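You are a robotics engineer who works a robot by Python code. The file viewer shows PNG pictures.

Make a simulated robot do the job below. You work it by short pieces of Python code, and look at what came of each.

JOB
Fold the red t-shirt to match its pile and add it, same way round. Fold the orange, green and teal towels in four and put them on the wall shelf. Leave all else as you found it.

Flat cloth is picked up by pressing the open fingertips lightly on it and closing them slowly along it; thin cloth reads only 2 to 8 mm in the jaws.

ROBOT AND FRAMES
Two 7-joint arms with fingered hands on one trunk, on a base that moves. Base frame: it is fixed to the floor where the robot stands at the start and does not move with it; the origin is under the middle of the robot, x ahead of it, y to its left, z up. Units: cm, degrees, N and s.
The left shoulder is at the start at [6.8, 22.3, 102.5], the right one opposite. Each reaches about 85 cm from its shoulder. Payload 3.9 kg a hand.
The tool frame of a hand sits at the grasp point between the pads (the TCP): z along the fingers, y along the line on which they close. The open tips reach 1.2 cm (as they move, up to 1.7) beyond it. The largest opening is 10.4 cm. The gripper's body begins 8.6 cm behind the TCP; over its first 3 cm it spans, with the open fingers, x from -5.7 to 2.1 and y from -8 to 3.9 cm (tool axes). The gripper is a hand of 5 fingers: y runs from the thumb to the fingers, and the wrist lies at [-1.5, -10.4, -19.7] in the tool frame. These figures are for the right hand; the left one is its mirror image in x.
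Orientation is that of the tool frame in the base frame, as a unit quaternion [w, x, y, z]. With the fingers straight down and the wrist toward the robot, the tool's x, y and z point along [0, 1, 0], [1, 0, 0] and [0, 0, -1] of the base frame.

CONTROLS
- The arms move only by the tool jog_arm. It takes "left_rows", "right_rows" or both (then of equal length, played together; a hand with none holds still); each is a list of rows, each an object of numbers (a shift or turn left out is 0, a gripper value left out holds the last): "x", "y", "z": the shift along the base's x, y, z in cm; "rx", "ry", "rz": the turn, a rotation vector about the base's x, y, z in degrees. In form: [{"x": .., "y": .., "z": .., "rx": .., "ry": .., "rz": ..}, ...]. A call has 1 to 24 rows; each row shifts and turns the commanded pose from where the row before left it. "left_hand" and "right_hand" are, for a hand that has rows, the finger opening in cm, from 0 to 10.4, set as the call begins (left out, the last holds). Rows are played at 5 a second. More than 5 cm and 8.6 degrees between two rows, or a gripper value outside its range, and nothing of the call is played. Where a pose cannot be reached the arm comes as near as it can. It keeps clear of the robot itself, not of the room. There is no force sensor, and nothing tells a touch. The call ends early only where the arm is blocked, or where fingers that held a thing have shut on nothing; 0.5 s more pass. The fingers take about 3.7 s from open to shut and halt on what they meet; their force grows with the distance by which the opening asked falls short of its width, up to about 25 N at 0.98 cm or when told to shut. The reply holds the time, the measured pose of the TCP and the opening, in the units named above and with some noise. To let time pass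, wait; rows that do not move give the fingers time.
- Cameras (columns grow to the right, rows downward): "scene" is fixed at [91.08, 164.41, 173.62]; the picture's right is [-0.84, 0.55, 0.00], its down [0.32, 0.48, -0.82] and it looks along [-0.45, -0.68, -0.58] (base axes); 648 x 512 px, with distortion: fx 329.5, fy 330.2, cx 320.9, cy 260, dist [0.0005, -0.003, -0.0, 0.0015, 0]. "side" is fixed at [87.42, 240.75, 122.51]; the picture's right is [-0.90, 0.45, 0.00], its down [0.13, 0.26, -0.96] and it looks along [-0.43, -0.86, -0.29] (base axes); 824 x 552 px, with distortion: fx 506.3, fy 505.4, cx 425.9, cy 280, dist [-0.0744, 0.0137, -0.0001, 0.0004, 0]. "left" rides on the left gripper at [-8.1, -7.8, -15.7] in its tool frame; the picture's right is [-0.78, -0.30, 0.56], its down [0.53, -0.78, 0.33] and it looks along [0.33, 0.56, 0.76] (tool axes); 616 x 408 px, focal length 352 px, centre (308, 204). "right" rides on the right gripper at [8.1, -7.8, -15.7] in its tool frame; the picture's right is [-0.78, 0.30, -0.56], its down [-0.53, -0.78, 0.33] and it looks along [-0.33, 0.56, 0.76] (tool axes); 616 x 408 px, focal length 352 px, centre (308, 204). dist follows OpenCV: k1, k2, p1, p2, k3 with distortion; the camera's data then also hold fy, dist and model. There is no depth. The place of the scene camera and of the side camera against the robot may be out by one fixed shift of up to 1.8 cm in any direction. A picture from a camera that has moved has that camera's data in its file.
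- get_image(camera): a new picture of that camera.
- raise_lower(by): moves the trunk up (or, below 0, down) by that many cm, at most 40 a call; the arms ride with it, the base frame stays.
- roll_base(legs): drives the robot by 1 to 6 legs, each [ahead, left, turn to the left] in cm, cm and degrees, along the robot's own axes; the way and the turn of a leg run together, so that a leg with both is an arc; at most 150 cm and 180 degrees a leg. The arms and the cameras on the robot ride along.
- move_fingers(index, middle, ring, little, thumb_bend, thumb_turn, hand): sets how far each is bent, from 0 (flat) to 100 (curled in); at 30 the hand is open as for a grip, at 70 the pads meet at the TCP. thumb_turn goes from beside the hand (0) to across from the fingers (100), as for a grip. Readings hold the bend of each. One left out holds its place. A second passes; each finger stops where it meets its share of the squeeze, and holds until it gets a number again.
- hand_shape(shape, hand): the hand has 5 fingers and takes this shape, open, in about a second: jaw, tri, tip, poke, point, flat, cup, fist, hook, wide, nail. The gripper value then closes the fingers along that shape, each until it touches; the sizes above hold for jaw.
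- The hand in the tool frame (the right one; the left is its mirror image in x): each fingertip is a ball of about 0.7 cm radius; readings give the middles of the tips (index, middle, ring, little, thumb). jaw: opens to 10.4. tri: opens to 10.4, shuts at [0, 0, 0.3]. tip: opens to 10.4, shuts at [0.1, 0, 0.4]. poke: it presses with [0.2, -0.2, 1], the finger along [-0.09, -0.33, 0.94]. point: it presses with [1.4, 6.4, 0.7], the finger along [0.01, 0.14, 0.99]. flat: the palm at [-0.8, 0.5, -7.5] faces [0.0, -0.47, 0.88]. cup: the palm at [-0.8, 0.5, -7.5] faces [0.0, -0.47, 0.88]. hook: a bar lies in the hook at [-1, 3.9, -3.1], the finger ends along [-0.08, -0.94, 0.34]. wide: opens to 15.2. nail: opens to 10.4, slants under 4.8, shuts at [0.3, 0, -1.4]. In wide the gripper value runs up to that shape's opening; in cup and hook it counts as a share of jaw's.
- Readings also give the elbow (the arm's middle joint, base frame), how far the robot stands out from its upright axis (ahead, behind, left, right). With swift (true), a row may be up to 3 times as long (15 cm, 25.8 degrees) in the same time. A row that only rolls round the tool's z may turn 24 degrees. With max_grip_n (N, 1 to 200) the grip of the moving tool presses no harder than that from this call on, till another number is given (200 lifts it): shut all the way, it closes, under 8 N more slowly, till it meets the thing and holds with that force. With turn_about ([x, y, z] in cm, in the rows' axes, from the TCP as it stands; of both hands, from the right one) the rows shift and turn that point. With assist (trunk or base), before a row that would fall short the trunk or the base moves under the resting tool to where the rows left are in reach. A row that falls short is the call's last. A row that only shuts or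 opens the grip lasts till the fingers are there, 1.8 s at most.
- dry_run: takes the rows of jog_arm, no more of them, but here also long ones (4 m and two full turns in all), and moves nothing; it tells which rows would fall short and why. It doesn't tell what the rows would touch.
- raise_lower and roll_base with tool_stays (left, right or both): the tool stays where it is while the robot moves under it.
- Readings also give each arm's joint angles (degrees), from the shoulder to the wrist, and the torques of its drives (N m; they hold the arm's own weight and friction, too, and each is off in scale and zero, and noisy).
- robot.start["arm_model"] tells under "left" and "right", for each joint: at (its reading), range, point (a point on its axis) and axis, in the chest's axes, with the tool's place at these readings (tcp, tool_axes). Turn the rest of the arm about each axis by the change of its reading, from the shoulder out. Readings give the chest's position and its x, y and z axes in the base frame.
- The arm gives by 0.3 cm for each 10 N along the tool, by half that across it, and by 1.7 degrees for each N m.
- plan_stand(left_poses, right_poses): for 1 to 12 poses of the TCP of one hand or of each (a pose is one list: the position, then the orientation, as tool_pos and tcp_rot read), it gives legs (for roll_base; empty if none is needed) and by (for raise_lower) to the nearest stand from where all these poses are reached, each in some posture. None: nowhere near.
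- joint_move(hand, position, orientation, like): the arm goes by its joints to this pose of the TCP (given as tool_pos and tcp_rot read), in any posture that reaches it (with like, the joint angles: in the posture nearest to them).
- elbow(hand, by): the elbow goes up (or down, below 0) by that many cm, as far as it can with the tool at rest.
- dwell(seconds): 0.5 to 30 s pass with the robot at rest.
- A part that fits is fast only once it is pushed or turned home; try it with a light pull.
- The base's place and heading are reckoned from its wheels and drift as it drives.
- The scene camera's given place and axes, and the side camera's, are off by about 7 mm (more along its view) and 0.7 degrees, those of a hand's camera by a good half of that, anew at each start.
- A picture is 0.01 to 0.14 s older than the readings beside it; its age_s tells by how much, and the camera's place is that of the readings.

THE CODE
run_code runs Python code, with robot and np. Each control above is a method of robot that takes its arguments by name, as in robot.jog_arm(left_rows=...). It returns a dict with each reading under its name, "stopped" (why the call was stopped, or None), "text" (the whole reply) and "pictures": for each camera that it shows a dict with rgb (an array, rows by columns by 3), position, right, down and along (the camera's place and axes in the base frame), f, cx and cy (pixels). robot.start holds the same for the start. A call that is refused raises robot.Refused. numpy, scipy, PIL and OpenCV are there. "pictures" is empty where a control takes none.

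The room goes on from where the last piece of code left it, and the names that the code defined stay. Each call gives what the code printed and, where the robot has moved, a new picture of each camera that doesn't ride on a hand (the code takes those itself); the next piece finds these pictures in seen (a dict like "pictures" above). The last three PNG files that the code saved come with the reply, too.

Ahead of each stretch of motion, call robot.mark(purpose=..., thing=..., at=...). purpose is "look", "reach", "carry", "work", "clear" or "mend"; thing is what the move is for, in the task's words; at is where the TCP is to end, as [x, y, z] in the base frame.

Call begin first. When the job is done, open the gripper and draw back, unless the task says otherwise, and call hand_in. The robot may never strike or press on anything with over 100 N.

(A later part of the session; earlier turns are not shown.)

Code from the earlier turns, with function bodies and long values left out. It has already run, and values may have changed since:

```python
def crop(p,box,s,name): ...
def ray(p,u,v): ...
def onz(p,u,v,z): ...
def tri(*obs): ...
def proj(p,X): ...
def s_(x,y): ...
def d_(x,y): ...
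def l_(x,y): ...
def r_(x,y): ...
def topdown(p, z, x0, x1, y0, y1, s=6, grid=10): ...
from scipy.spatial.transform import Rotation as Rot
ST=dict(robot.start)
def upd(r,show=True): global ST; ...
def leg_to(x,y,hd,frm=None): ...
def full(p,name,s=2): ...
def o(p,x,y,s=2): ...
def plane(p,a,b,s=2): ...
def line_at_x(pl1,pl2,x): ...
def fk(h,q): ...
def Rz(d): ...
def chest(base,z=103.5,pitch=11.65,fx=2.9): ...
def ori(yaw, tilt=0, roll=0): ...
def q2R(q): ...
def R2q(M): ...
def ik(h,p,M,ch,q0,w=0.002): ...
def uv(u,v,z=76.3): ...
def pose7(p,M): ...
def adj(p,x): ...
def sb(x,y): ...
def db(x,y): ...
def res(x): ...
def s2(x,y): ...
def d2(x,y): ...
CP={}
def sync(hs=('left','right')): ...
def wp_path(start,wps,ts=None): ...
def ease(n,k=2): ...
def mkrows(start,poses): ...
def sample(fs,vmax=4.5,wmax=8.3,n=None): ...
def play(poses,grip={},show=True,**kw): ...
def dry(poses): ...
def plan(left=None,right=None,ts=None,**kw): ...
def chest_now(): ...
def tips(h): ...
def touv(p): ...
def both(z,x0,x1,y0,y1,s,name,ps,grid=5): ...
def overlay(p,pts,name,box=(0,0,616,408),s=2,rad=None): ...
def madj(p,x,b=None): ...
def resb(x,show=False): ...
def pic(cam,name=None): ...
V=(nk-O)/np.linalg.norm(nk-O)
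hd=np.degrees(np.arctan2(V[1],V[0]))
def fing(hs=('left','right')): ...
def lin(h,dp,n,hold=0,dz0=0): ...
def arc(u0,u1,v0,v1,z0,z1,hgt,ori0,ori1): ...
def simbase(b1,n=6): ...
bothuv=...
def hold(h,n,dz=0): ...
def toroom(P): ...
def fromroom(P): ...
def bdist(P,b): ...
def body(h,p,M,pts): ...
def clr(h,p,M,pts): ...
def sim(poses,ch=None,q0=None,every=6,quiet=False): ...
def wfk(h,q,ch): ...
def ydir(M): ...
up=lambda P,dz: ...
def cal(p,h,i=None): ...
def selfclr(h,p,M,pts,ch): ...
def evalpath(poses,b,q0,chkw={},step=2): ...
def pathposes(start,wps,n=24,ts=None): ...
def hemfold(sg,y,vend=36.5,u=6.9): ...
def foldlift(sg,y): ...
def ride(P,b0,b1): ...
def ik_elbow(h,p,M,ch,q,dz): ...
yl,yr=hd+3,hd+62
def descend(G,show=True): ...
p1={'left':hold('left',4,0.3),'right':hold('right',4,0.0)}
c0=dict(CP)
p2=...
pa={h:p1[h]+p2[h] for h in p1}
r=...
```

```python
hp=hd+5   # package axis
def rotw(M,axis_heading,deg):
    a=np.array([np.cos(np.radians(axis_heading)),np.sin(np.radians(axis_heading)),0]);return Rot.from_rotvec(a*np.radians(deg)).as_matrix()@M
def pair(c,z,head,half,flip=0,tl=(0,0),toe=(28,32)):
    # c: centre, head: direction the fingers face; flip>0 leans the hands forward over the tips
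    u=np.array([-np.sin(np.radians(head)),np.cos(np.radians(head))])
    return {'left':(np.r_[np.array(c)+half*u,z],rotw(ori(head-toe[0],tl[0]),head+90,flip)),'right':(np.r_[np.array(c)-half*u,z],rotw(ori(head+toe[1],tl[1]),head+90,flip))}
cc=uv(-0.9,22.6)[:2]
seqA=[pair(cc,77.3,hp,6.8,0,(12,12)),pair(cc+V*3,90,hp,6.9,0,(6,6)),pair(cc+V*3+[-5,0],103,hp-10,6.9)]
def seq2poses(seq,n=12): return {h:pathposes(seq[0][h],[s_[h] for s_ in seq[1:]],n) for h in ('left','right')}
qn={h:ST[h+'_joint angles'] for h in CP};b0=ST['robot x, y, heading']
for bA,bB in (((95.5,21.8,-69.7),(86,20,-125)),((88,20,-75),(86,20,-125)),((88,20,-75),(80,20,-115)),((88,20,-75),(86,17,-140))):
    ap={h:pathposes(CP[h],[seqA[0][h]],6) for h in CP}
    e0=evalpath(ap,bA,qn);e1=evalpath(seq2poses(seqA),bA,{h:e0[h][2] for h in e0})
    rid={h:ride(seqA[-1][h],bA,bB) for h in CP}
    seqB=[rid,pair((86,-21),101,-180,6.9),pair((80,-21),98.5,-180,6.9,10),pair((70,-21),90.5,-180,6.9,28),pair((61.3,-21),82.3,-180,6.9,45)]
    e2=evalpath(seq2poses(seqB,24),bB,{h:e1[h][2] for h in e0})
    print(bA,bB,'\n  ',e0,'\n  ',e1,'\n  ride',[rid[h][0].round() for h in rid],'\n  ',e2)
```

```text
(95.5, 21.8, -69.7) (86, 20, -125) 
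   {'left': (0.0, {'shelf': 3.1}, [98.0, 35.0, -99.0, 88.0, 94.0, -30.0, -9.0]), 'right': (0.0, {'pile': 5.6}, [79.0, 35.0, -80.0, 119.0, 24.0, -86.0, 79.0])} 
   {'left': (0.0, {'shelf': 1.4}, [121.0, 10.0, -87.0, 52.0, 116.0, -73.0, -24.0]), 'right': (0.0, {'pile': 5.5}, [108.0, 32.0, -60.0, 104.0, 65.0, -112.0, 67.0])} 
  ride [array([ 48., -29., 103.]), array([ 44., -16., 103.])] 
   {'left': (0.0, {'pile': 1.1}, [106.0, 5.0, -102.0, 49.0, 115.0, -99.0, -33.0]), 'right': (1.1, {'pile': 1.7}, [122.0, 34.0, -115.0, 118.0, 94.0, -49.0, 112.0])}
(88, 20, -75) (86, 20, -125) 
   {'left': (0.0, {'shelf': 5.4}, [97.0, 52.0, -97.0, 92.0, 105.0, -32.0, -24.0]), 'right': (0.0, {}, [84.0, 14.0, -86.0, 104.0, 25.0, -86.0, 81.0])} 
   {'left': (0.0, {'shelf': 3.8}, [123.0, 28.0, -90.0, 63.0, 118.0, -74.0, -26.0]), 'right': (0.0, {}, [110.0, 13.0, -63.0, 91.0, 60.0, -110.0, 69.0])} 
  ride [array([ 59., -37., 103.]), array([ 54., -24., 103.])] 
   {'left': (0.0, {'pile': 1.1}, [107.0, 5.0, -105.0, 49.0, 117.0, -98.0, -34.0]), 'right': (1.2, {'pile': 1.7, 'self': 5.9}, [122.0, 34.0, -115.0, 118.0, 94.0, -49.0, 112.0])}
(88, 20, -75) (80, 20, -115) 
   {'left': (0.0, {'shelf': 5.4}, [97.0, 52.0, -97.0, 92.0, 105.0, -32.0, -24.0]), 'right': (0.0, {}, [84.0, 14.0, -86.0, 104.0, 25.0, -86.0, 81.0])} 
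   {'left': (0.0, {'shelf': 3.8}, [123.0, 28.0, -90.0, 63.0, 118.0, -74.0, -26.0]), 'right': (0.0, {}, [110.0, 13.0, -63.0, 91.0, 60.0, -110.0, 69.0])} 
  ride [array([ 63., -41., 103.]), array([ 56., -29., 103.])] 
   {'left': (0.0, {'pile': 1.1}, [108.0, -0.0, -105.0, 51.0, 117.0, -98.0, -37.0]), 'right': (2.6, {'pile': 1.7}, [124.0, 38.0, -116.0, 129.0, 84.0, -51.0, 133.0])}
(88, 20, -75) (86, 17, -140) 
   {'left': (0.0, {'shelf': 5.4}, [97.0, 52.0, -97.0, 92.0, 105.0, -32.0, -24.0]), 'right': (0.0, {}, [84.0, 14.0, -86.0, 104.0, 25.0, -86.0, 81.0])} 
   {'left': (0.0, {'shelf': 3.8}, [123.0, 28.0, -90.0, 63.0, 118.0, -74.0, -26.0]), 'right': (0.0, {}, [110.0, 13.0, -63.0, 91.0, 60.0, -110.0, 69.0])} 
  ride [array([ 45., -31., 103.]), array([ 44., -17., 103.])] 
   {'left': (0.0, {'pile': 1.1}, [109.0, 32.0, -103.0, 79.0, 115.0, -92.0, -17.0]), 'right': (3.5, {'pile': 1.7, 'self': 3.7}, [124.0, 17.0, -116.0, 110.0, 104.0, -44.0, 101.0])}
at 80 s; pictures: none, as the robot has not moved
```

```python
def evalbase(P,b0,b1,q0,n=5):
    q={h:np.array(q0[h],float) for h in P};em=0;sc=99
    for i in range(n):
        ch=chest(np.array(b0)+(np.array(b1)-np.array(b0))*(i+1)/n)
        for h in P:
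            q[h],e,pts=ik(h,*P[h],ch,q[h],0.01);em=max(em,e);sc=min(sc,selfclr(h,*P[h],pts,ch))
    return q,round(em,1),round(sc,1)
for toe in ((15,45),(8,55)):
    seqA=[pair(cc,77.3,hp,6.8,0,(12,12),toe),pair(cc+V*1+[-2,0],89,hp-3,6.9,0,(8,8),toe),pair(cc+[-9,2],100,hp-12,6.9,0,(5,5),toe),pair((96,-26),102.5,-128,6.9,0,(0,0),toe)]
    ap={h:pathposes(CP[h],[seqA[0][h]],6) for h in CP}
    e0=evalpath(ap,b0,qn);e1=evalpath(seq2poses(seqA,20),b0,{h:e0[h][2] for h in e0});print(toe,e0,'\n  ',e1)
    for bB in ((86,20,-125),(90,22,-125),(88,22,-135),(84,24,-115),(92,20,-135)):
        qb,em,sc=evalbase(seqA[-1],b0,bB,{h:e1[h][2] for h in e1})
        seqB=[seqA[-1],pair((86,-21),101,-176,6.9,8,toe=toe),pair((80,-21),98.5,-180,6.9,16,toe=toe),pair((70,-21),90.5,-180,6.9,30,toe=toe),pair((61.3,-21),82.3,-180,6.9,42,toe=toe)]
        print('   ',bB,em,sc,evalpath(seq2poses(seqB,24),bB,qb))
```

```text
(15, 45) {'left': (0.0, {'shelf': 3.5}, [103.0, 35.0, -107.0, 95.0, 66.0, -28.0, 32.0]), 'right': (0.0, {'pile': 5.8}, [78.0, 40.0, -78.0, 119.0, 28.0, -73.0, 66.0])} 
   {'left': (0.0, {'shelf': 2.5}, [124.0, 8.0, -86.0, 74.0, 113.0, -66.0, -5.0]), 'right': (0.0, {'pile': 5.7}, [122.0, 52.0, -66.0, 132.0, 89.0, -113.0, 88.0])}
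    (86, 20, -125) 0.0 11.1 {'left': (0.0, {'pile': 1.3}, [110.0, 10.0, -104.0, 61.0, 111.0, -90.0, -18.0]), 'right': (0.0, {'pile': 2.0}, [89.0, 40.0, -79.0, 121.0, 75.0, -70.0, 100.0])}
    (90, 22, -125) 0.0 13.4 {'left': (0.0, {'pile': 1.3}, [107.0, -1.0, -104.0, 39.0, 112.0, -94.0, -28.0]), 'right': (0.0, {'pile': 2.0}, [87.0, 41.0, -74.0, 113.0, 78.0, -72.0, 90.0])}
    (88, 22, -135) 1.8 11.8 {'left': (0.0, {'pile': 1.3}, [109.0, 23.0, -103.0, 66.0, 109.0, -91.0, -16.0]), 'right': (1.8, {'pile': 2.0}, [126.0, 19.0, -122.0, 106.0, 105.0, -34.0, 88.0])}
    (84, 24, -115) 0.0 14.8 {'left': (0.0, {'pile': 1.3}, [107.0, -8.0, -104.0, 35.0, 111.0, -95.0, -35.0]), 'right': (0.0, {'pile': 2.0}, [86.0, 45.0, -75.0, 122.0, 72.0, -73.0, 105.0])}
    (92, 20, -135) 0.0 11.3 {'left': (0.0, {'pile': 1.3}, [109.0, 15.0, -104.0, 58.0, 111.0, -91.0, -16.0]), 'right': (0.0, {'pile': 2.0}, [89.0, 31.0, -77.0, 106.0, 81.0, -70.0, 83.0])}
(8, 55) {'left': (0.0, {'shelf': 3.6}, [102.0, 34.0, -105.0, 98.0, 53.0, -34.0, 47.0]), 'right': (0.0, {}, [77.0, 43.0, -77.0, 118.0, 34.0, -63.0, 55.0])} 
   {'left': (0.0, {'shelf': 3.0}, [124.0, 8.0, -86.0, 77.0, 107.0, -65.0, 6.0]), 'right': (0.0, {}, [115.0, 53.0, -57.0, 132.0, 88.0, -111.0, 77.0])}
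    (86, 20, -125) 0.0 11.8 {'left': (0.0, {'pile': 1.3}, [110.0, 11.0, -104.0, 65.0, 107.0, -89.0, -10.0]), 'right': (0.0, {'pile': 2.1}, [80.0, 41.0, -69.0, 122.0, 71.0, -70.0, 88.0])}
    (90, 22, -125) 0.0 12.6 {'left': (0.0, {'pile': 1.3}, [108.0, 1.0, -104.0, 45.0, 108.0, -91.0, -19.0]), 'right': (0.0, {'pile': 2.1}, [79.0, 42.0, -67.0, 114.0, 76.0, -69.0, 79.0])}
    (88, 22, -135) 1.1 12.5 {'left': (0.0, {'pile': 1.3}, [110.0, 24.0, -103.0, 70.0, 105.0, -89.0, -7.0]), 'right': (1.0, {'pile': 2.1}, [125.0, 21.0, -123.0, 107.0, 105.0, -28.0, 77.0])}
    (84, 24, -115) 0.0 15.3 {'left': (0.0, {'pile': 1.3}, [108.0, -5.0, -104.0, 42.0, 108.0, -92.0, -26.0]), 'right': (0.0, {'pile': 2.1}, [78.0, 47.0, -67.0, 124.0, 69.0, -70.0, 94.0])}
    (92, 20, -135) 0.0 11.2 {'left': (0.0, {'pile': 1.3}, [110.0, 16.0, -103.0, 61.0, 107.0, -89.0, -8.0]), 'right': (0.0, {'pile': 2.1}, [81.0, 32.0, -68.0, 107.0, 79.0, -70.0, 71.0])}
at 80 s; pictures: none, as the robot has not moved
```

```python
robot.mark(purpose='reach',thing='red t-shirt',at=[float(x) for x in uv(6.5,20.8,77.5)])
gl=(uv(6.5,20.7,77.45),ori(hp-15,12));gr=(uv(-8.65,22.5,77.45),ori(hp+45,12))
pa=plan(left=[up(gl,3.2)],right=[up(gr,3.2)],vmax=2.5)
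r=play(pa,grip={'left':3.0,'right':3.0})
R4=pic('right');L4=pic('left')
def foot(G,h,g):
    p,M=G;sg=1 if h=='right' else -1;k=g/2+.7
    return np.array([p+M@np.array(x) for x in ((.6*sg,k,.4),(-1.1*sg,k,.4),(-2.75*sg,k,0),(0,-k,.3))])
F=np.r_[foot(gl,'left',3),foot(gr,'right',3)]
overlay(R4,F,'a.png',rad=.7);overlay(L4,F,'b.png',rad=.7);bothuv([L4,R4],77.1,'c.png',box=(-15,15,12,42),s=22);print([touv(f) for f in F])
```

```text
t 81.5 stopped None base [95.48, 21.77, -69.7] trunk [-15.3, 23.9]
  left [121.03, -32.1, 80.71] [0.102, 0.972, -0.212, -0.022] gap 3.12 elbow [146.0, 4.1, 104.8] q [107.4, 38.5, -106.3, 100.5, 68.2, -31.2, 31.7]
  right [105.89, -30.09, 80.64] [0.099, 0.948, 0.302, 0.033] gap 3.04 elbow [66.4, -22.6, 93.9] q [80.7, 41.9, -76.2, 124.9, 32.5, -77.2, 67.0]
[array([ 5.5, 22.8]), array([ 7.2, 23.1]), array([ 8.8, 23.3]), array([ 6.9, 18.6]), array([-6.6, 23.5]), array([-7.6, 24.8]), array([-8.8, 26. ]), array([-10.3,  21.2])]
at 82 s; pictures: scene, side, a.png, b.png, c.png
```

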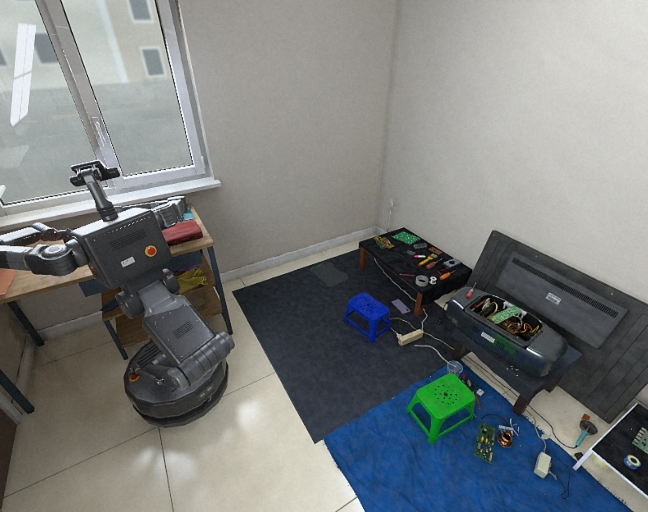

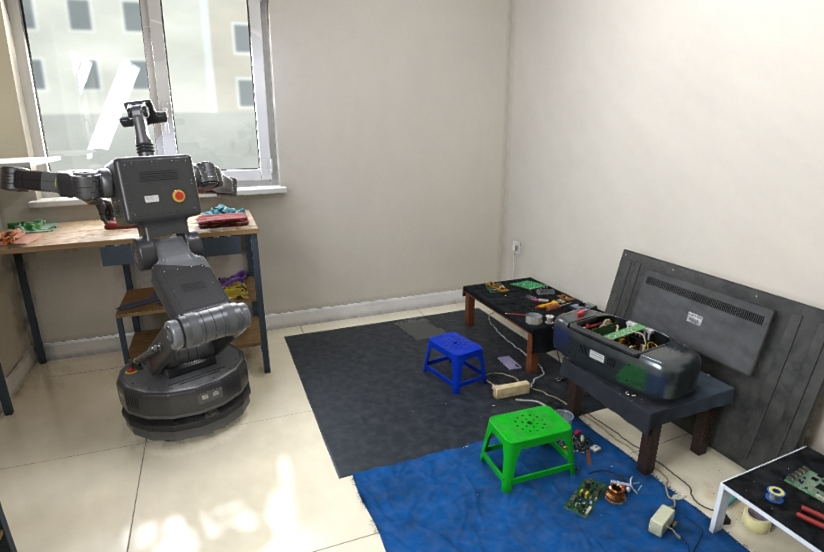

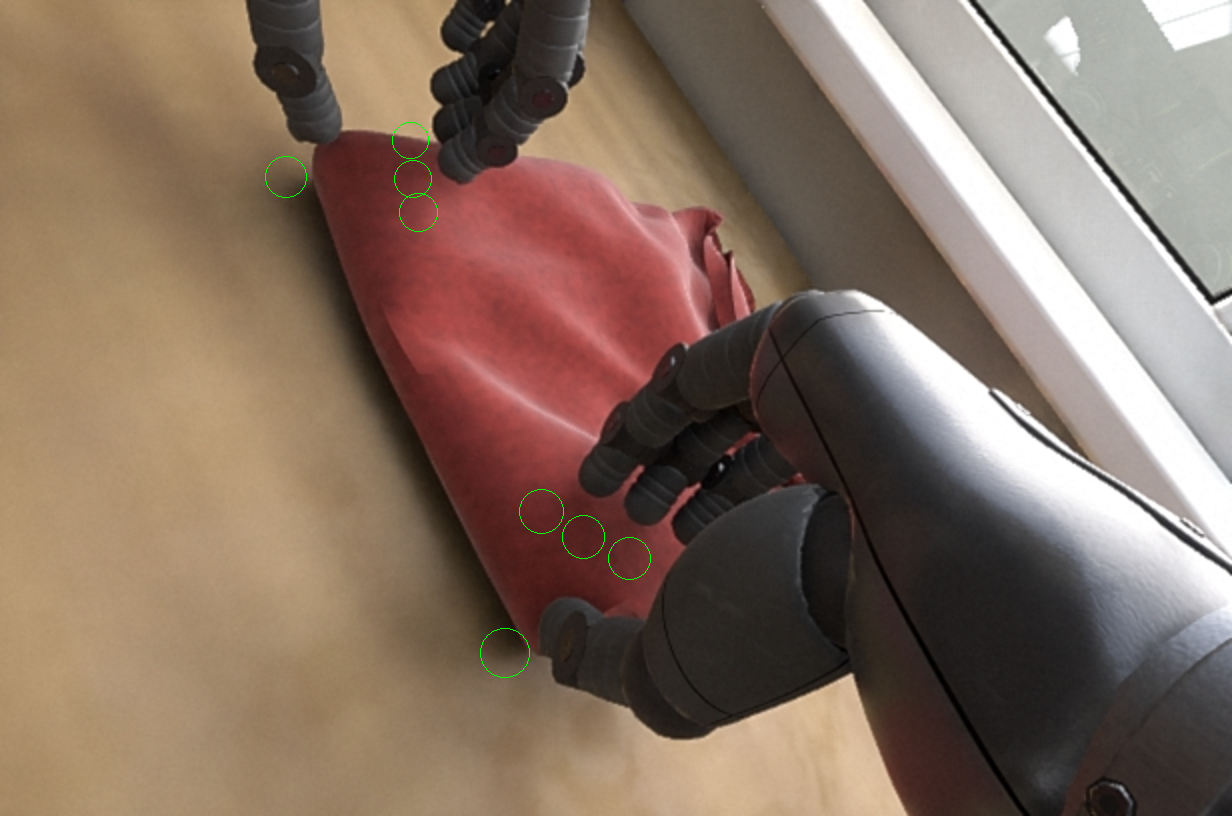

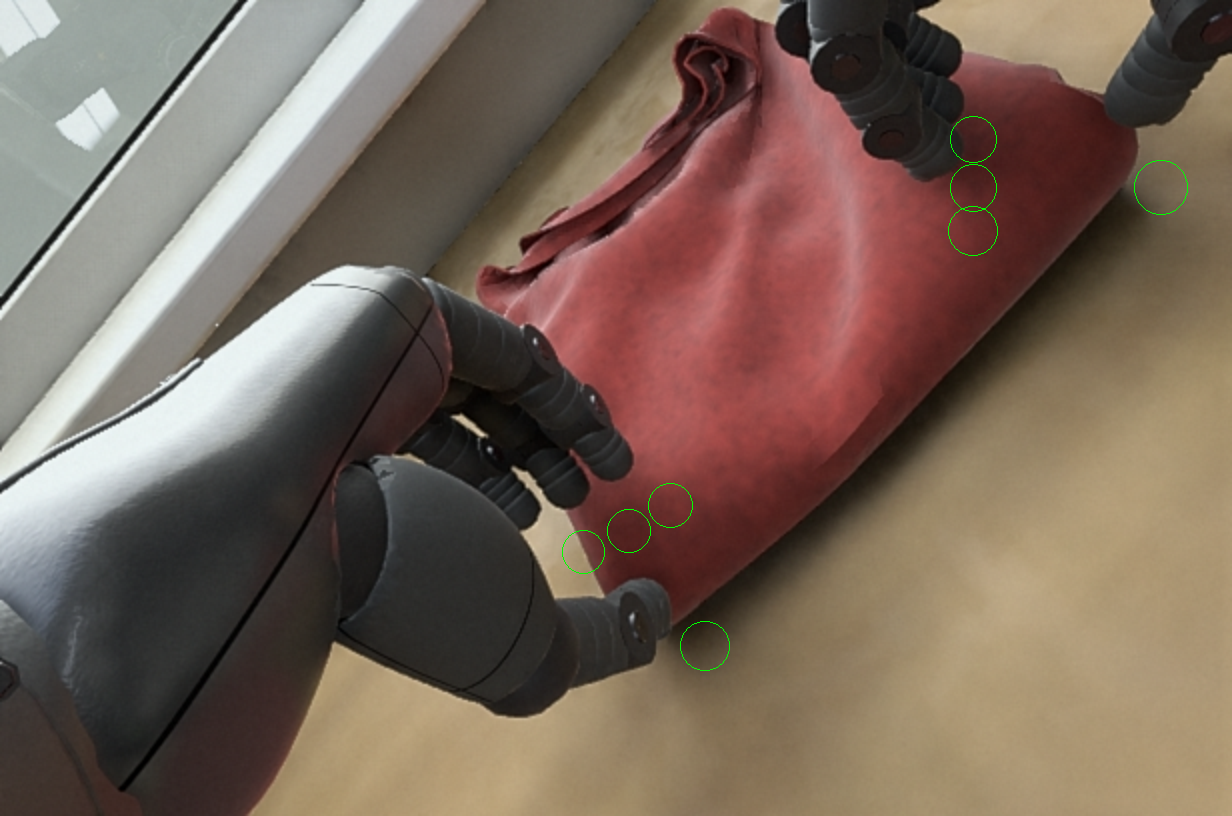

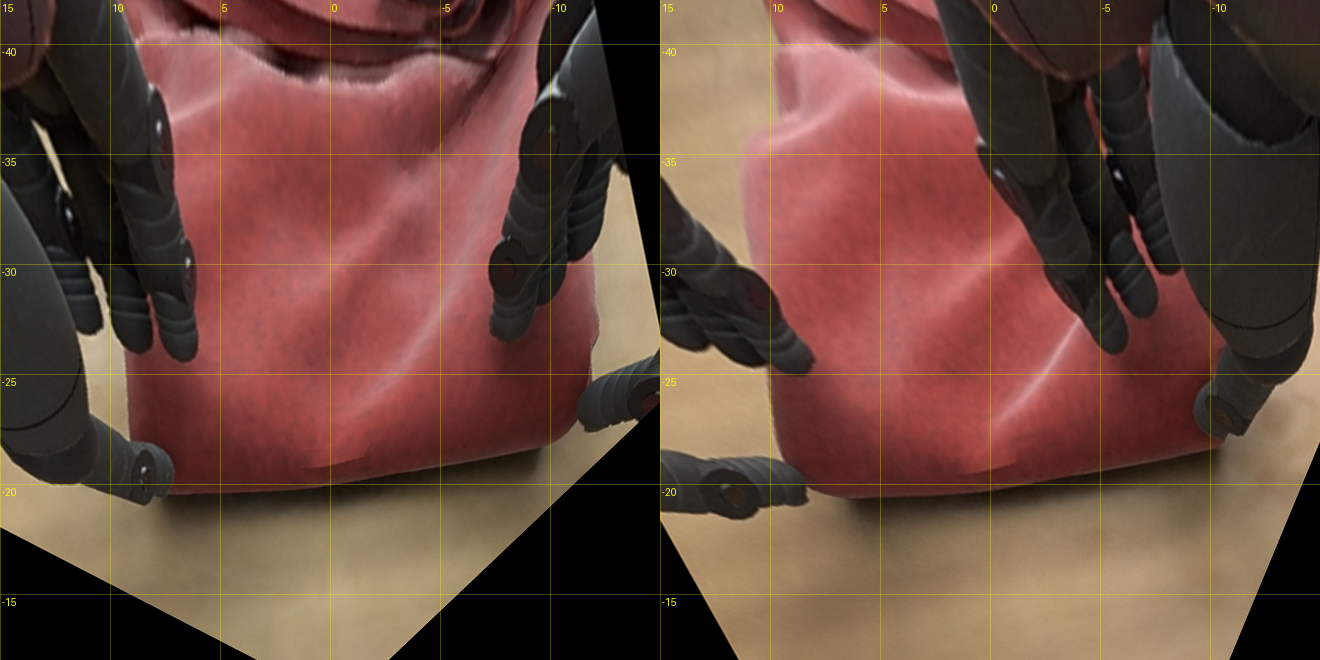

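```python
gl=(uv(6.1,20.8,77.45),gl[1]);gr=(uv(-8.2,22.6,77.45),gr[1])
descend({'left':gl,'right':gr},False);fing()
robot.mark(purpose='carry',thing='red t-shirt',at=[61.3,-21,82.3])
dz=np.array([0,0,-.3])
r=play({'left':lin('left',ydir(gl[1])*1.15+dz,5,3),'right':lin('right',ydir(gr[1])*1.15+dz,5,3)},grip={'left':0,'right':0},show=False,max_grip_n=12);fing()
R4=pic('right');L4=pic('left')
full(R4,'a.png');full(L4,'b.png')
```

```text
left cmd [120.77 -32.13  77.45] meas [120.63, -32.15, 77.69] gap 3.14 [[-0.61, 2.23, 0.4], [1.14, 2.3, 0.35], [2.78, 2.19, -0.05], [4.2, 2.35, -1.18], [-0.09, -2.29, 0.3]] [59.0, 58.0, 59.0, 59.0, 57.0, 100.0] [14.13, -2.23, 5.1, -0.28, -0.21, 0.46, 0.41]
right cmd [106.48 -30.26  77.45] meas [106.36, -30.29, 77.6] gap 3.06 [[0.65, 2.18, 0.46], [-1.12, 2.19, 0.4], [-2.69, 2.34, -0.04], [-4.38, 2.42, -1.25], [0.01, -2.33, 0.27]] [59.0, 59.0, 58.0, 58.0, 58.0, 100.0] [10.76, 2.13, 5.86, 1.61, -0.57, 0.25, -0.04]
left cmd [120.3  -33.18  77.15] meas [119.98, -33.22, 77.73] gap 0.0 [[-0.49, 0.62, 0.49], [1.08, 0.66, 0.4], [2.83, -0.01, -0.01], [4.29, 0.28, -1.22], [-0.12, -1.41, 0.47]] [68.0, 70.0, 72.0, 72.0, 67.0, 100.0] [12.46, -1.48, 2.75, -0.77, -0.01, -0.42, 0.17]
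right cmd [107.15 -31.2   77.15] meas [107.09, -31.26, 77.68] gap 0.0 [[0.69, 0.74, 0.52], [-1.12, 0.66, 0.51], [-2.82, 0.19, 0.06], [-4.31, 0.15, -1.17], [0.13, -1.12, 0.35]] [67.0, 69.0, 71.0, 72.0, 70.0, 100.0] [8.07, 2.31, 3.23, 0.93, 0.56, -0.33, -0.1]
at 85 s; pictures: scene, side, a.png, b.png
```

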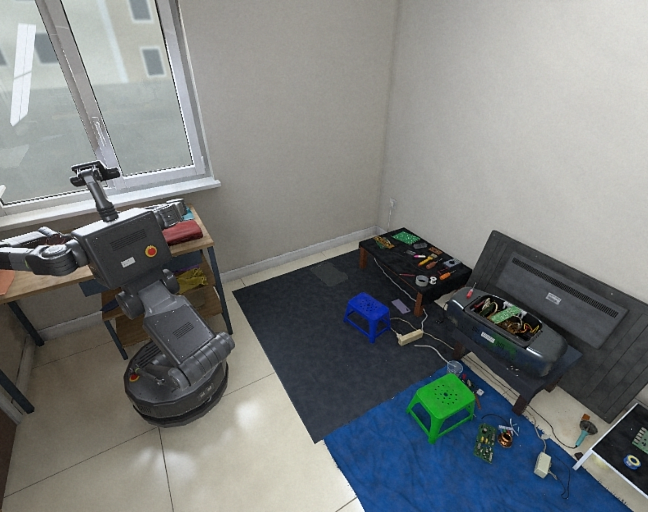

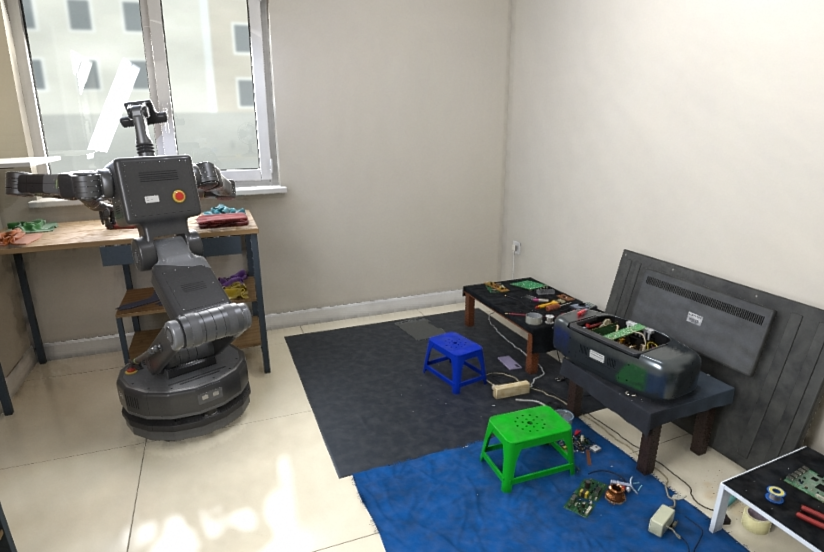

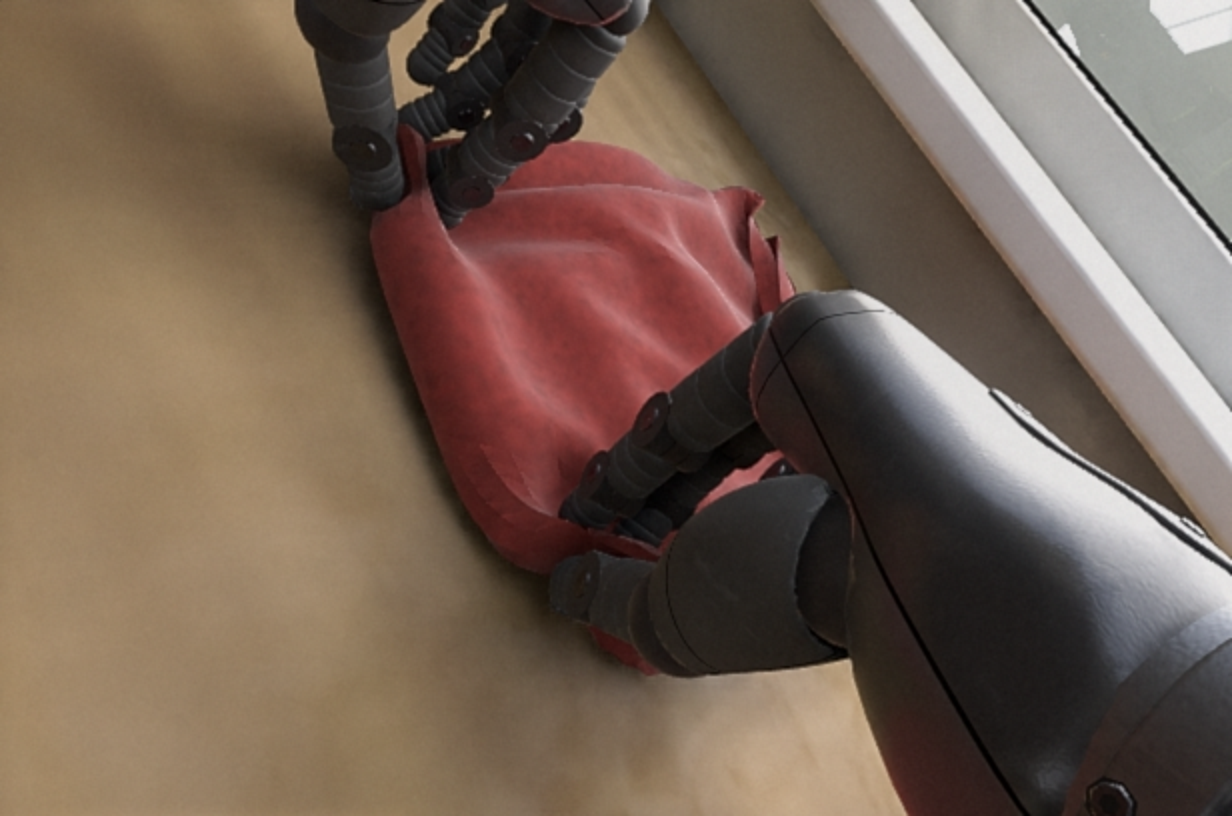

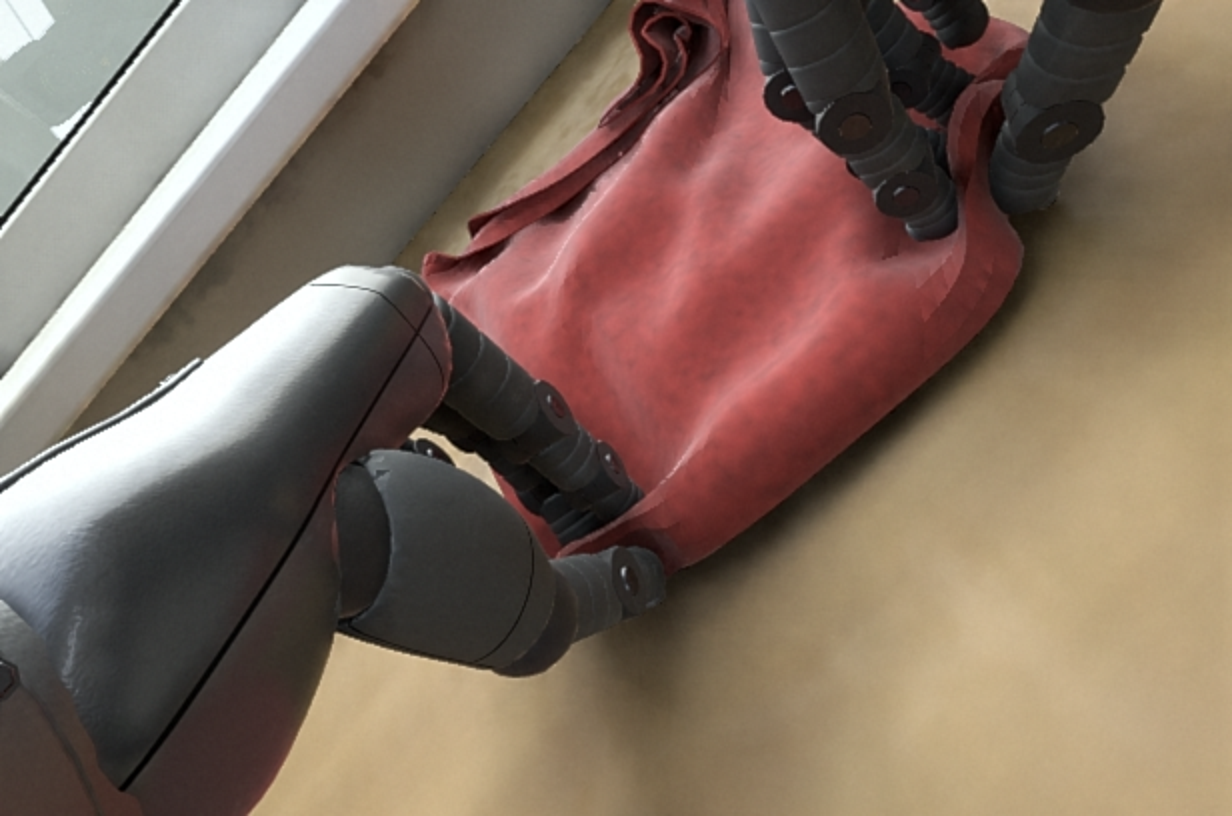

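```python
toe=(15,45);cc=np.array([113.7,-32.2])
seq=[pair(cc+V*1+[-1.5,0],88,hp-1,6.75,0,(8,8),toe),pair(cc+[-7,1],99.5,hp-10,6.8,0,(5,5),toe),pair((96,-26),103,-126,6.8,0,(2,2),toe)]
pa=plan(left=[s_['left'] for s_ in seq],right=[s_['right'] for s_ in seq],vmax=2.6,ts=[.32,.66,1])
r=dry(pa);sim(pa,quiet=True)
if 'every row' in r['text']:
    r=play(pa);fing()
    R4=pic('right');L4=pic('left')
    full(R4,'a.png');full(L4,'b.png')
```

```text
19 rows: every row is in reach
left fingertips at the last pose, as now bent (base frame): [[100.6, -30.0, 102.5], [101.6, -31.2, 102.6], [103.1, -32.2, 103.0], [103.9, -33.4, 104.2], [102.4, -29.0, 102.6]]
right fingertips at the last pose, as now bent (base frame): [[91.1, -22.6, 102.5], [89.4, -22.9, 102.5], [87.6, -22.7, 102.9], [86.1, -22.8, 104.2], [90.3, -21.0, 102.5]]
left maxerr 0.0 clear {'shelf': (2.2, 4), 'table': (4.7, 0)}
right maxerr 0.0 clear {'table': (4.7, 0), 'pile': (6.1, 0)}
t 90.4 stopped None base [95.48, 21.77, -69.7] trunk [-15.3, 23.9]
  left [101.34, -30.0, 103.04] [0.015, 0.901, -0.433, -0.008] gap 0.0 elbow [132.8, -4.0, 116.0] q [126.0, 10.0, -87.3, 78.6, 112.7, -62.1, -0.3]
  right [90.32, -22.04, 102.96] [0.019, 0.997, 0.078, 0.001] gap 0.0 elbow [58.8, -17.5, 114.1] q [135.4, 55.2, -78.0, 133.4, 91.9, -104.9, 86.6]
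left cmd [101.5 -30.  103. ] meas [101.34, -30.0, 103.04] gap 0.0 [[-0.46, 0.65, 0.49], [1.12, 0.53, 0.43], [2.8, -0.08, 0.04], [4.29, 0.28, -1.22], [-0.24, -1.29, 0.36]] [68.0, 71.0, 72.0, 72.0, 67.0, 100.0] [15.52, 0.31, 5.16, -2.13, -0.09, 0.84, 0.39]
right cmd [ 90.5 -22.  103. ] meas [90.32, -22.04, 102.96] gap 0.0 [[0.73, 0.66, 0.56], [-1.12, 0.66, 0.51], [-2.87, 0.24, 0.1], [-4.31, 0.15, -1.17], [0.0, -1.13, 0.36]] [68.0, 69.0, 71.0, 72.0, 70.0, 100.0] [8.25, -3.33, 5.26, -3.83, -0.68, -0.03, -0.03]
at 91 s; pictures: scene, side, a.png, b.png
```

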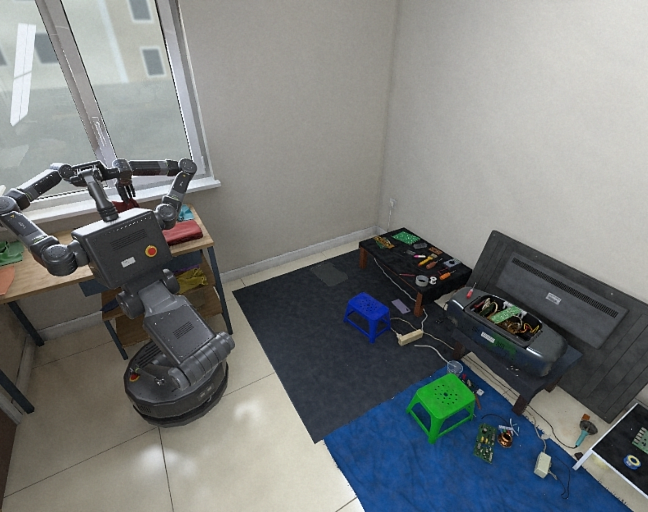

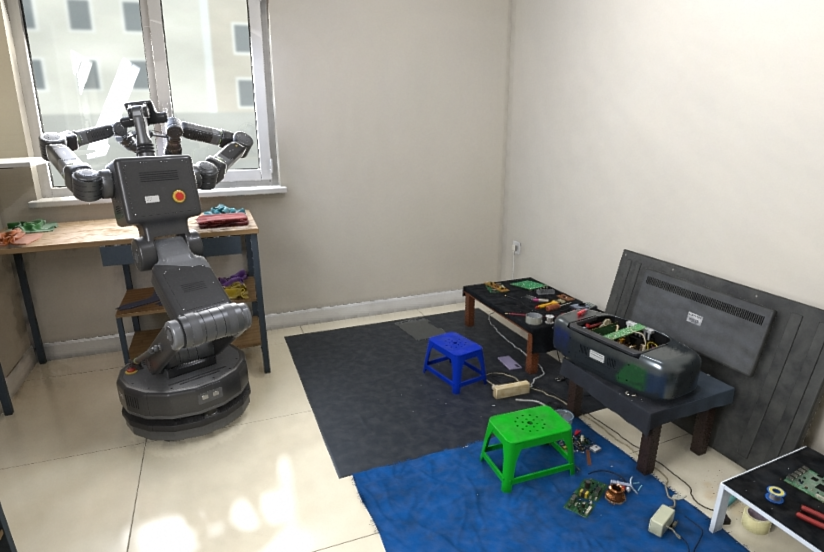

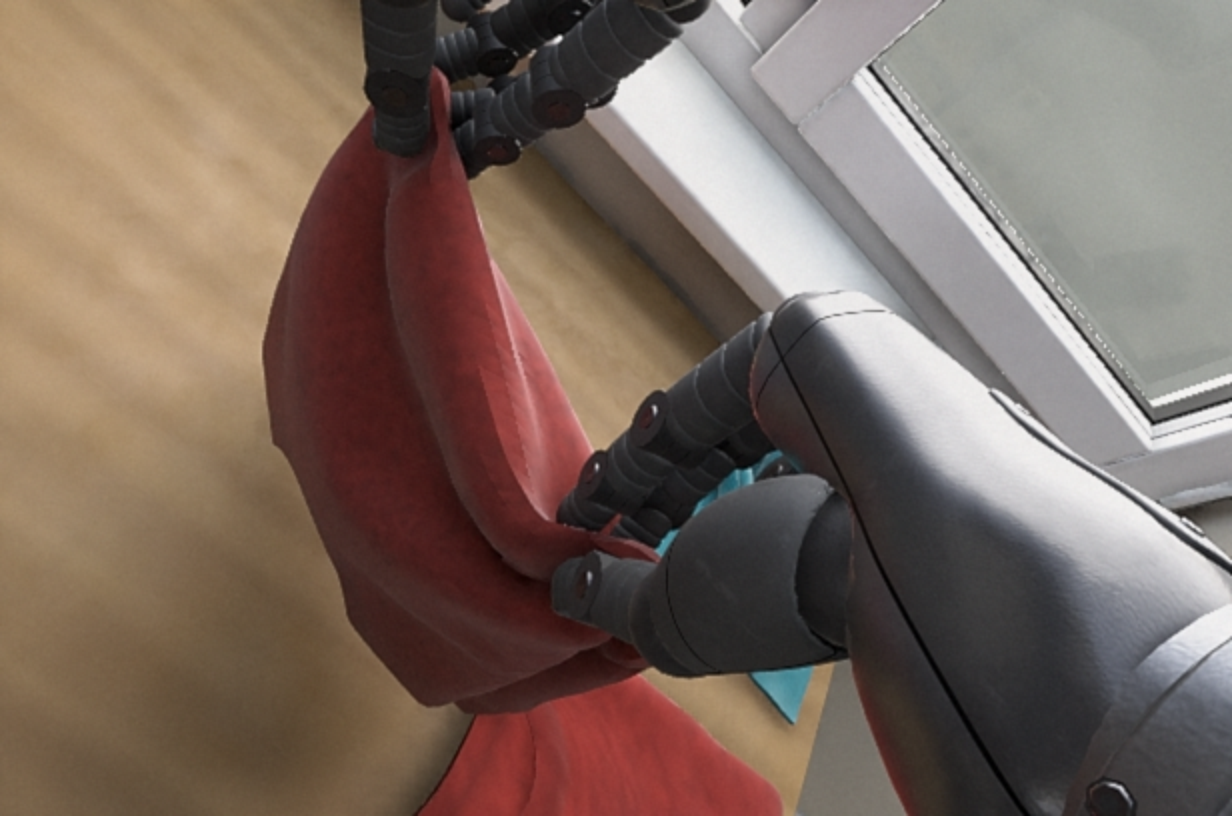

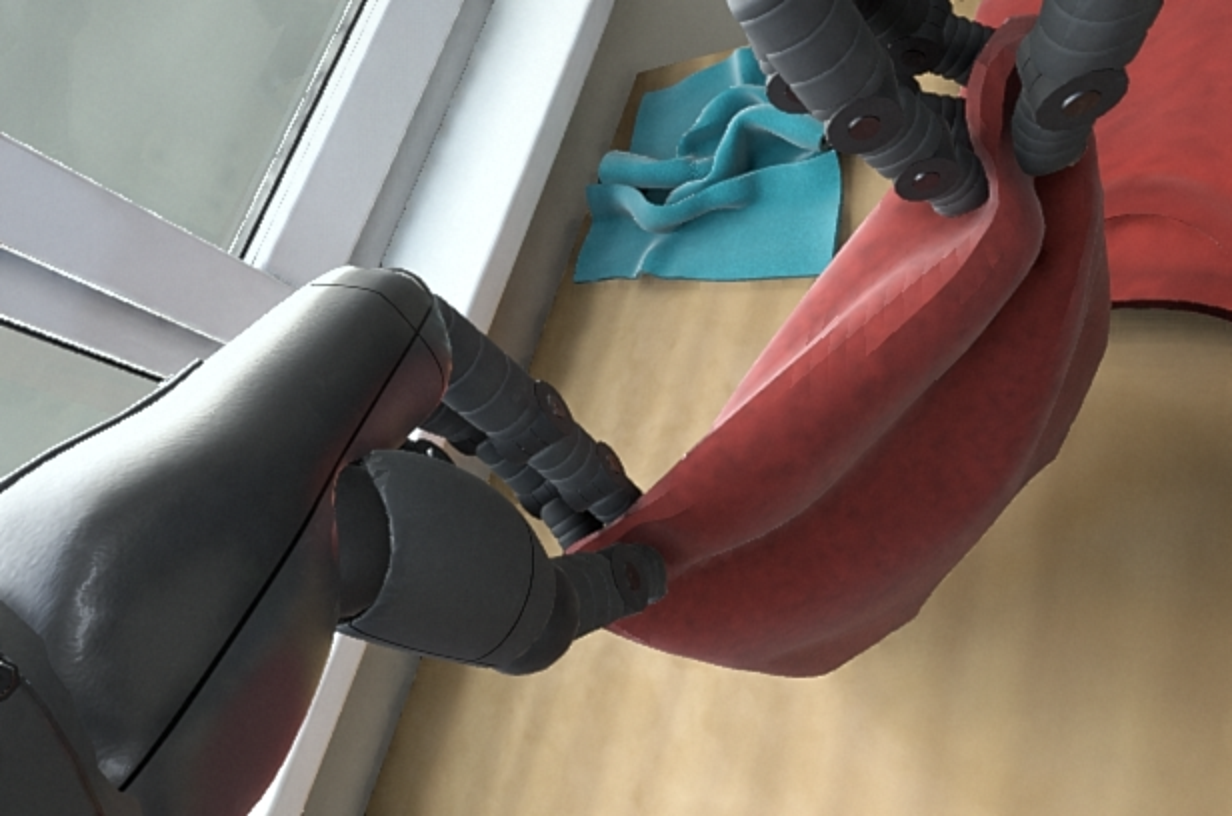

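```python
r=upd(robot.roll_base(legs=[leg_to(88,21,-124)],tool_stays='both'));sync()
R4=pic('right');L4=pic('left')
PILE=np.array([[59.6,-11.6,79],[80.4,-11.3,79],[80.5,-31,78.5],[59.1,-29.9,78.6],[82.6,-25.9,78.7],[52.7,-64.5,76]])
overlay(R4,PILE,'a.png');overlay(L4,PILE,'b.png')
seq=[pair((87,-21),101.3,-174,6.8,8,toe=toe),pair((80,-21),98.5,-180,6.8,16,toe=toe),pair((70,-21),90.5,-180,6.8,30,toe=toe),pair((61.3,-21),82.3,-180,6.8,42,toe=toe)]
pa=plan(left=[s_['left'] for s_ in seq],right=[s_['right'] for s_ in seq],vmax=2.6)
r=dry(pa);sim(pa)
```

```text
t 100.2 stopped None base [88.09, 20.64, -124.1] trunk [-15.4, 23.8]
  left [101.39, -29.89, 103.01] [0.016, 0.902, -0.432, -0.011] gap 0.0 elbow [130.9, -14.6, 101.7] q [142.9, 96.3, -83.0, 122.4, 105.2, -94.0, 14.0]
  right [90.38, -22.01, 102.98] [0.016, 0.996, 0.083, 0.001] gap 0.0 elbow [58.7, -0.9, 117.8] q [129.7, -13.9, -75.6, 88.3, 82.2, -79.8, 65.2]
30 rows: every row is in reach
left fingertips at the last pose, as now bent (base frame): [[61.1, -27.1, 81.6], [60.8, -28.6, 81.5], [60.6, -30.4, 81.9], [59.3, -31.8, 82.3], [62.3, -27.8, 82.9]]
right fingertips at the last pose, as now bent (base frame): [[61.4, -15.1, 81.9], [60.5, -13.8, 81.0], [59.6, -12.2, 80.8], [58.0, -11.1, 81.1], [61.9, -13.3, 82.5]]
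  l 0 [101. -30. 103.] q [143.  96. -83. 122. 106. -94.  13.] err 0.0 elb [131. -15. 101.] wr [111. -24. 122.]
  l 6 [ 97. -28. 103.] q [140.  87. -86. 118. 115. -91.  -1.] err 0.0 elb [129. -18. 104.] wr [106. -27. 123.]
  l 12 [ 89. -28. 101.] q [134.  71. -89. 111. 122. -87. -15.] err 0.0 elb [123. -23. 109.] wr [ 96. -31. 122.]
  l 18 [ 77. -28.  97.] q [127.  46. -95.  98. 119. -85. -16.] err 0.0 elb [109. -28. 112.] wr [ 80. -32. 119.]
  l 24 [ 67. -28.  88.] q [ 117.   21. -102.   76.  115.  -86.  -16.] err 0.0 elb [ 95. -28. 110.] wr [ 65. -32. 110.]
  l 29 [ 61. -28.  82.] q [ 109.    2. -106.   50.  113.  -91.  -22.] err 0.0 elb [ 85. -25. 106.] wr [ 55. -32. 103.]
left maxerr 0.0 clear {'shelf': (7.1, 1), 'table': (5.1, 29), 'pile': (1.3, 29)}
  r 0 [ 90. -22. 103.] q [130. -14. -75.  89.  82. -80.  66.] err 0.0 elb [ 59.  -1. 118.] wr [ 87. -11. 122.]
  r 6 [ 90. -17. 103.] q [135. -13. -75.  96.  87. -91.  93.] err 0.0 elb [ 60.   0. 120.] wr [ 89.  -6. 122.]
  r 12 [ 87. -14. 102.] q [137. -12. -76.  99.  94. -99. 116.] err 0.0 elb [ 59.   1. 121.] wr [ 89.  -5. 122.]
  r 18 [ 77. -14.  97.] q [125.   8. -80. 115.  90. -92. 124.] err 0.0 elb [ 47.   4. 116.] wr [ 76.  -6. 117.]
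  r 24 [ 67. -14.  88.] q [108.  32. -85. 123.  80. -76. 112.] err 0.0 elb [ 37.  12. 106.] wr [ 62.  -6. 108.]
  r 29 [ 61. -14.  82.] q [ 97.  44. -87. 119.  80. -63.  97.] err 0.0 elb [ 34.  18. 101.] wr [ 53.  -6. 101.]
right maxerr 0.0 clear {'table': (4.5, 29), 'pile': (2.0, 28)}
at 102 s; pictures: scene, side, a.png, b.png
```

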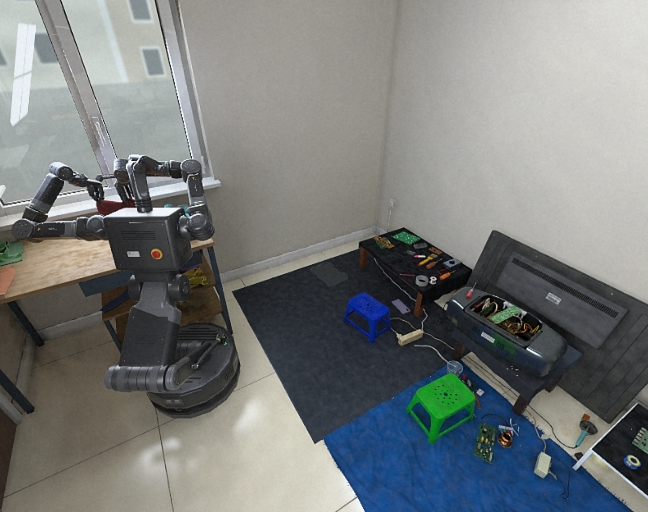

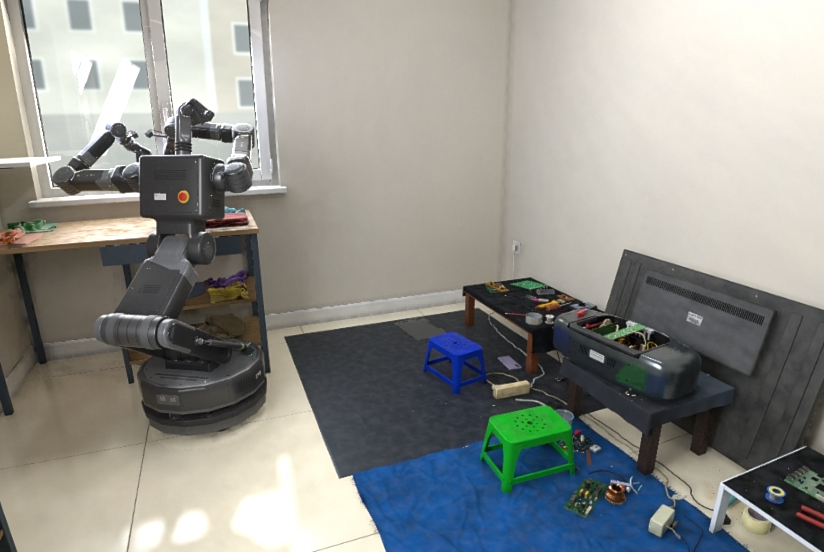

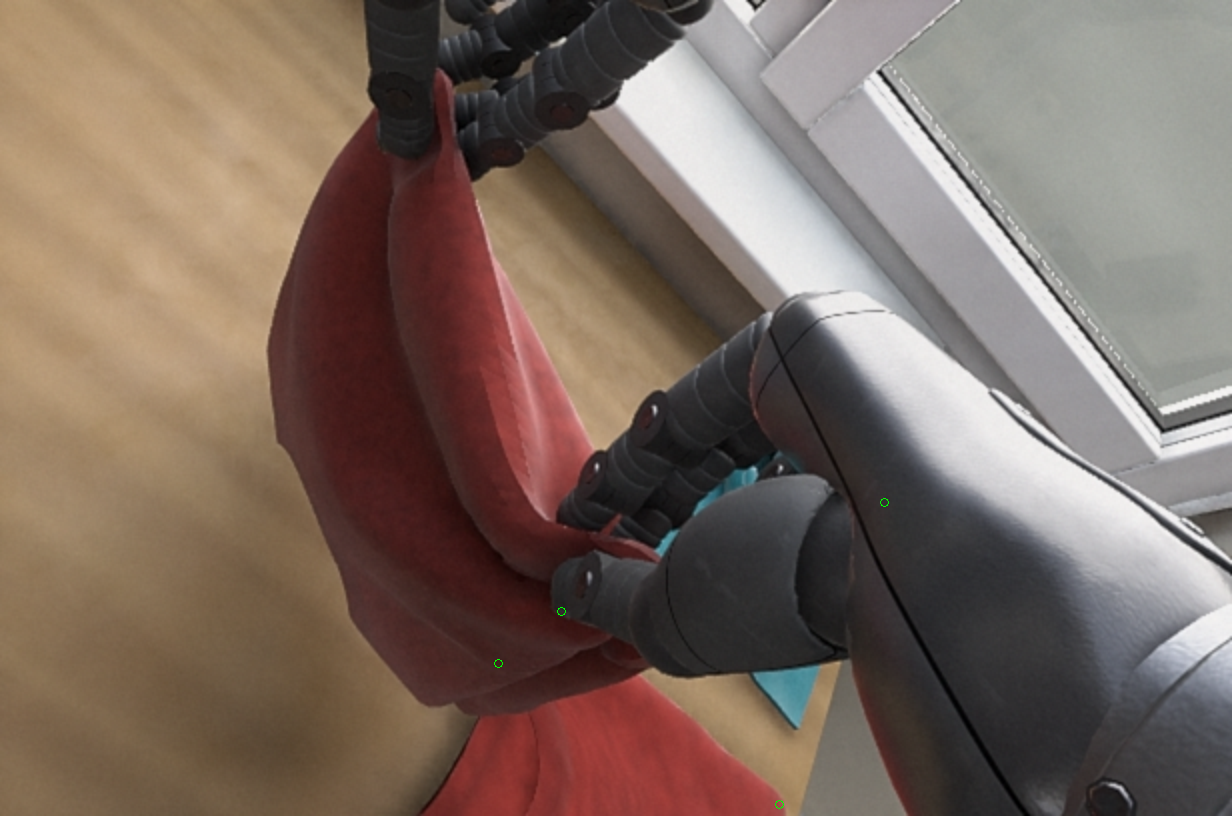

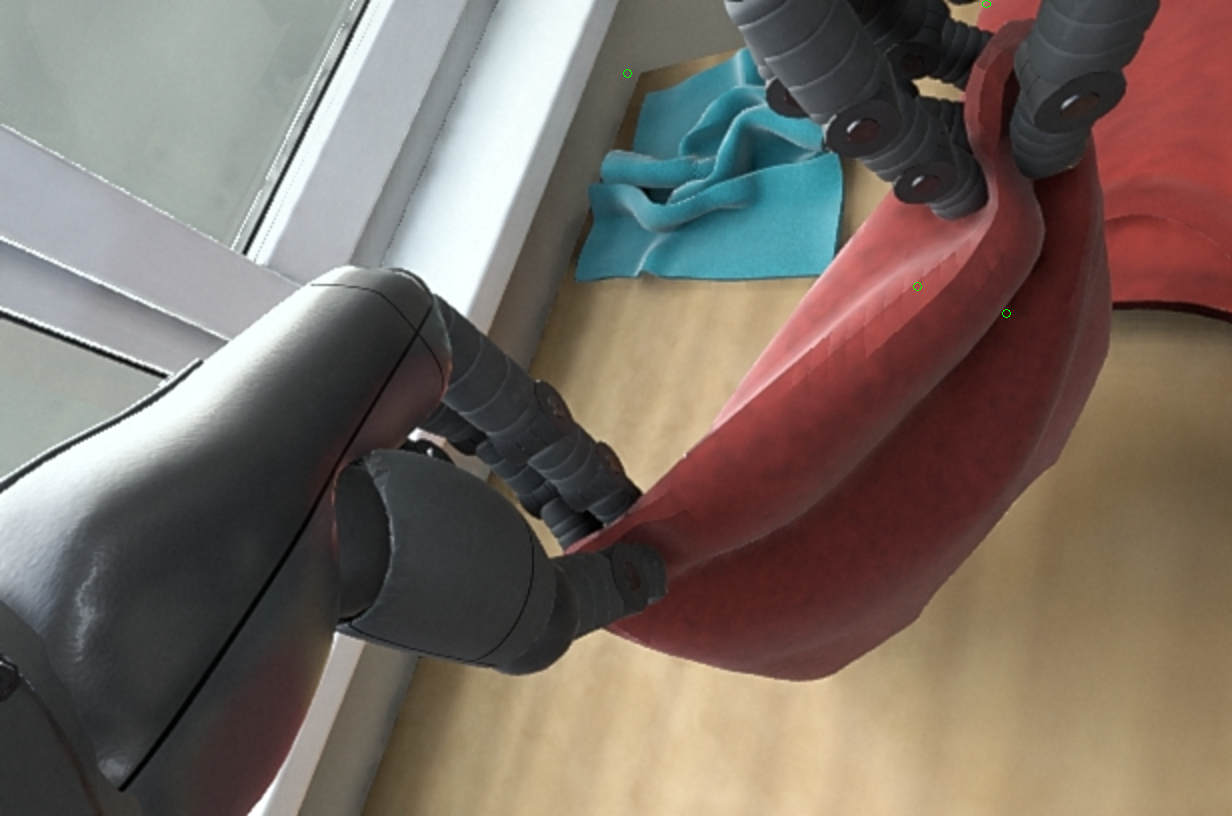

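```python
c_=(CP['left'][0]+CP['right'][0])/2;u_=(CP['left'][0]-CP['right'][0]);u_/=np.linalg.norm(u_);f_=np.array([u_[1],-u_[0],0])
for n,a,b in (('shL',(268,355),(820,680)),('nkL',(278,441),(920,615)),('nkR',(350,612),(1055,463)),('shR',(430,705),(1108,340))):
    X,e=tri(o(R4,*a),o(L4,*b));d=X-c_;print(n,X,e,'lat',round(d@u_,1),'fwd',round(d@f_,1),'dz',round(d[2],1))
crop(pic('scene'),(70,160,170,240),9,'a.png')
```

```text
shL [104.4 -33.1  76.2] [0.02, 0.02] lat 11.0 fwd 0.9 dz -26.8
nkL [100.  -27.1  81.8] [0.04, 0.04] lat 4.0 fwd -1.5 dz -21.2
nkR [ 91.9 -22.4  82. ] [0.08, 0.08] lat -5.4 fwd -0.6 dz -21.0
shR [ 86.3 -20.8  83.2] [0.07, 0.07] lat -10.8 fwd 1.4 dz -19.8
at 104 s; pictures: a.png
```

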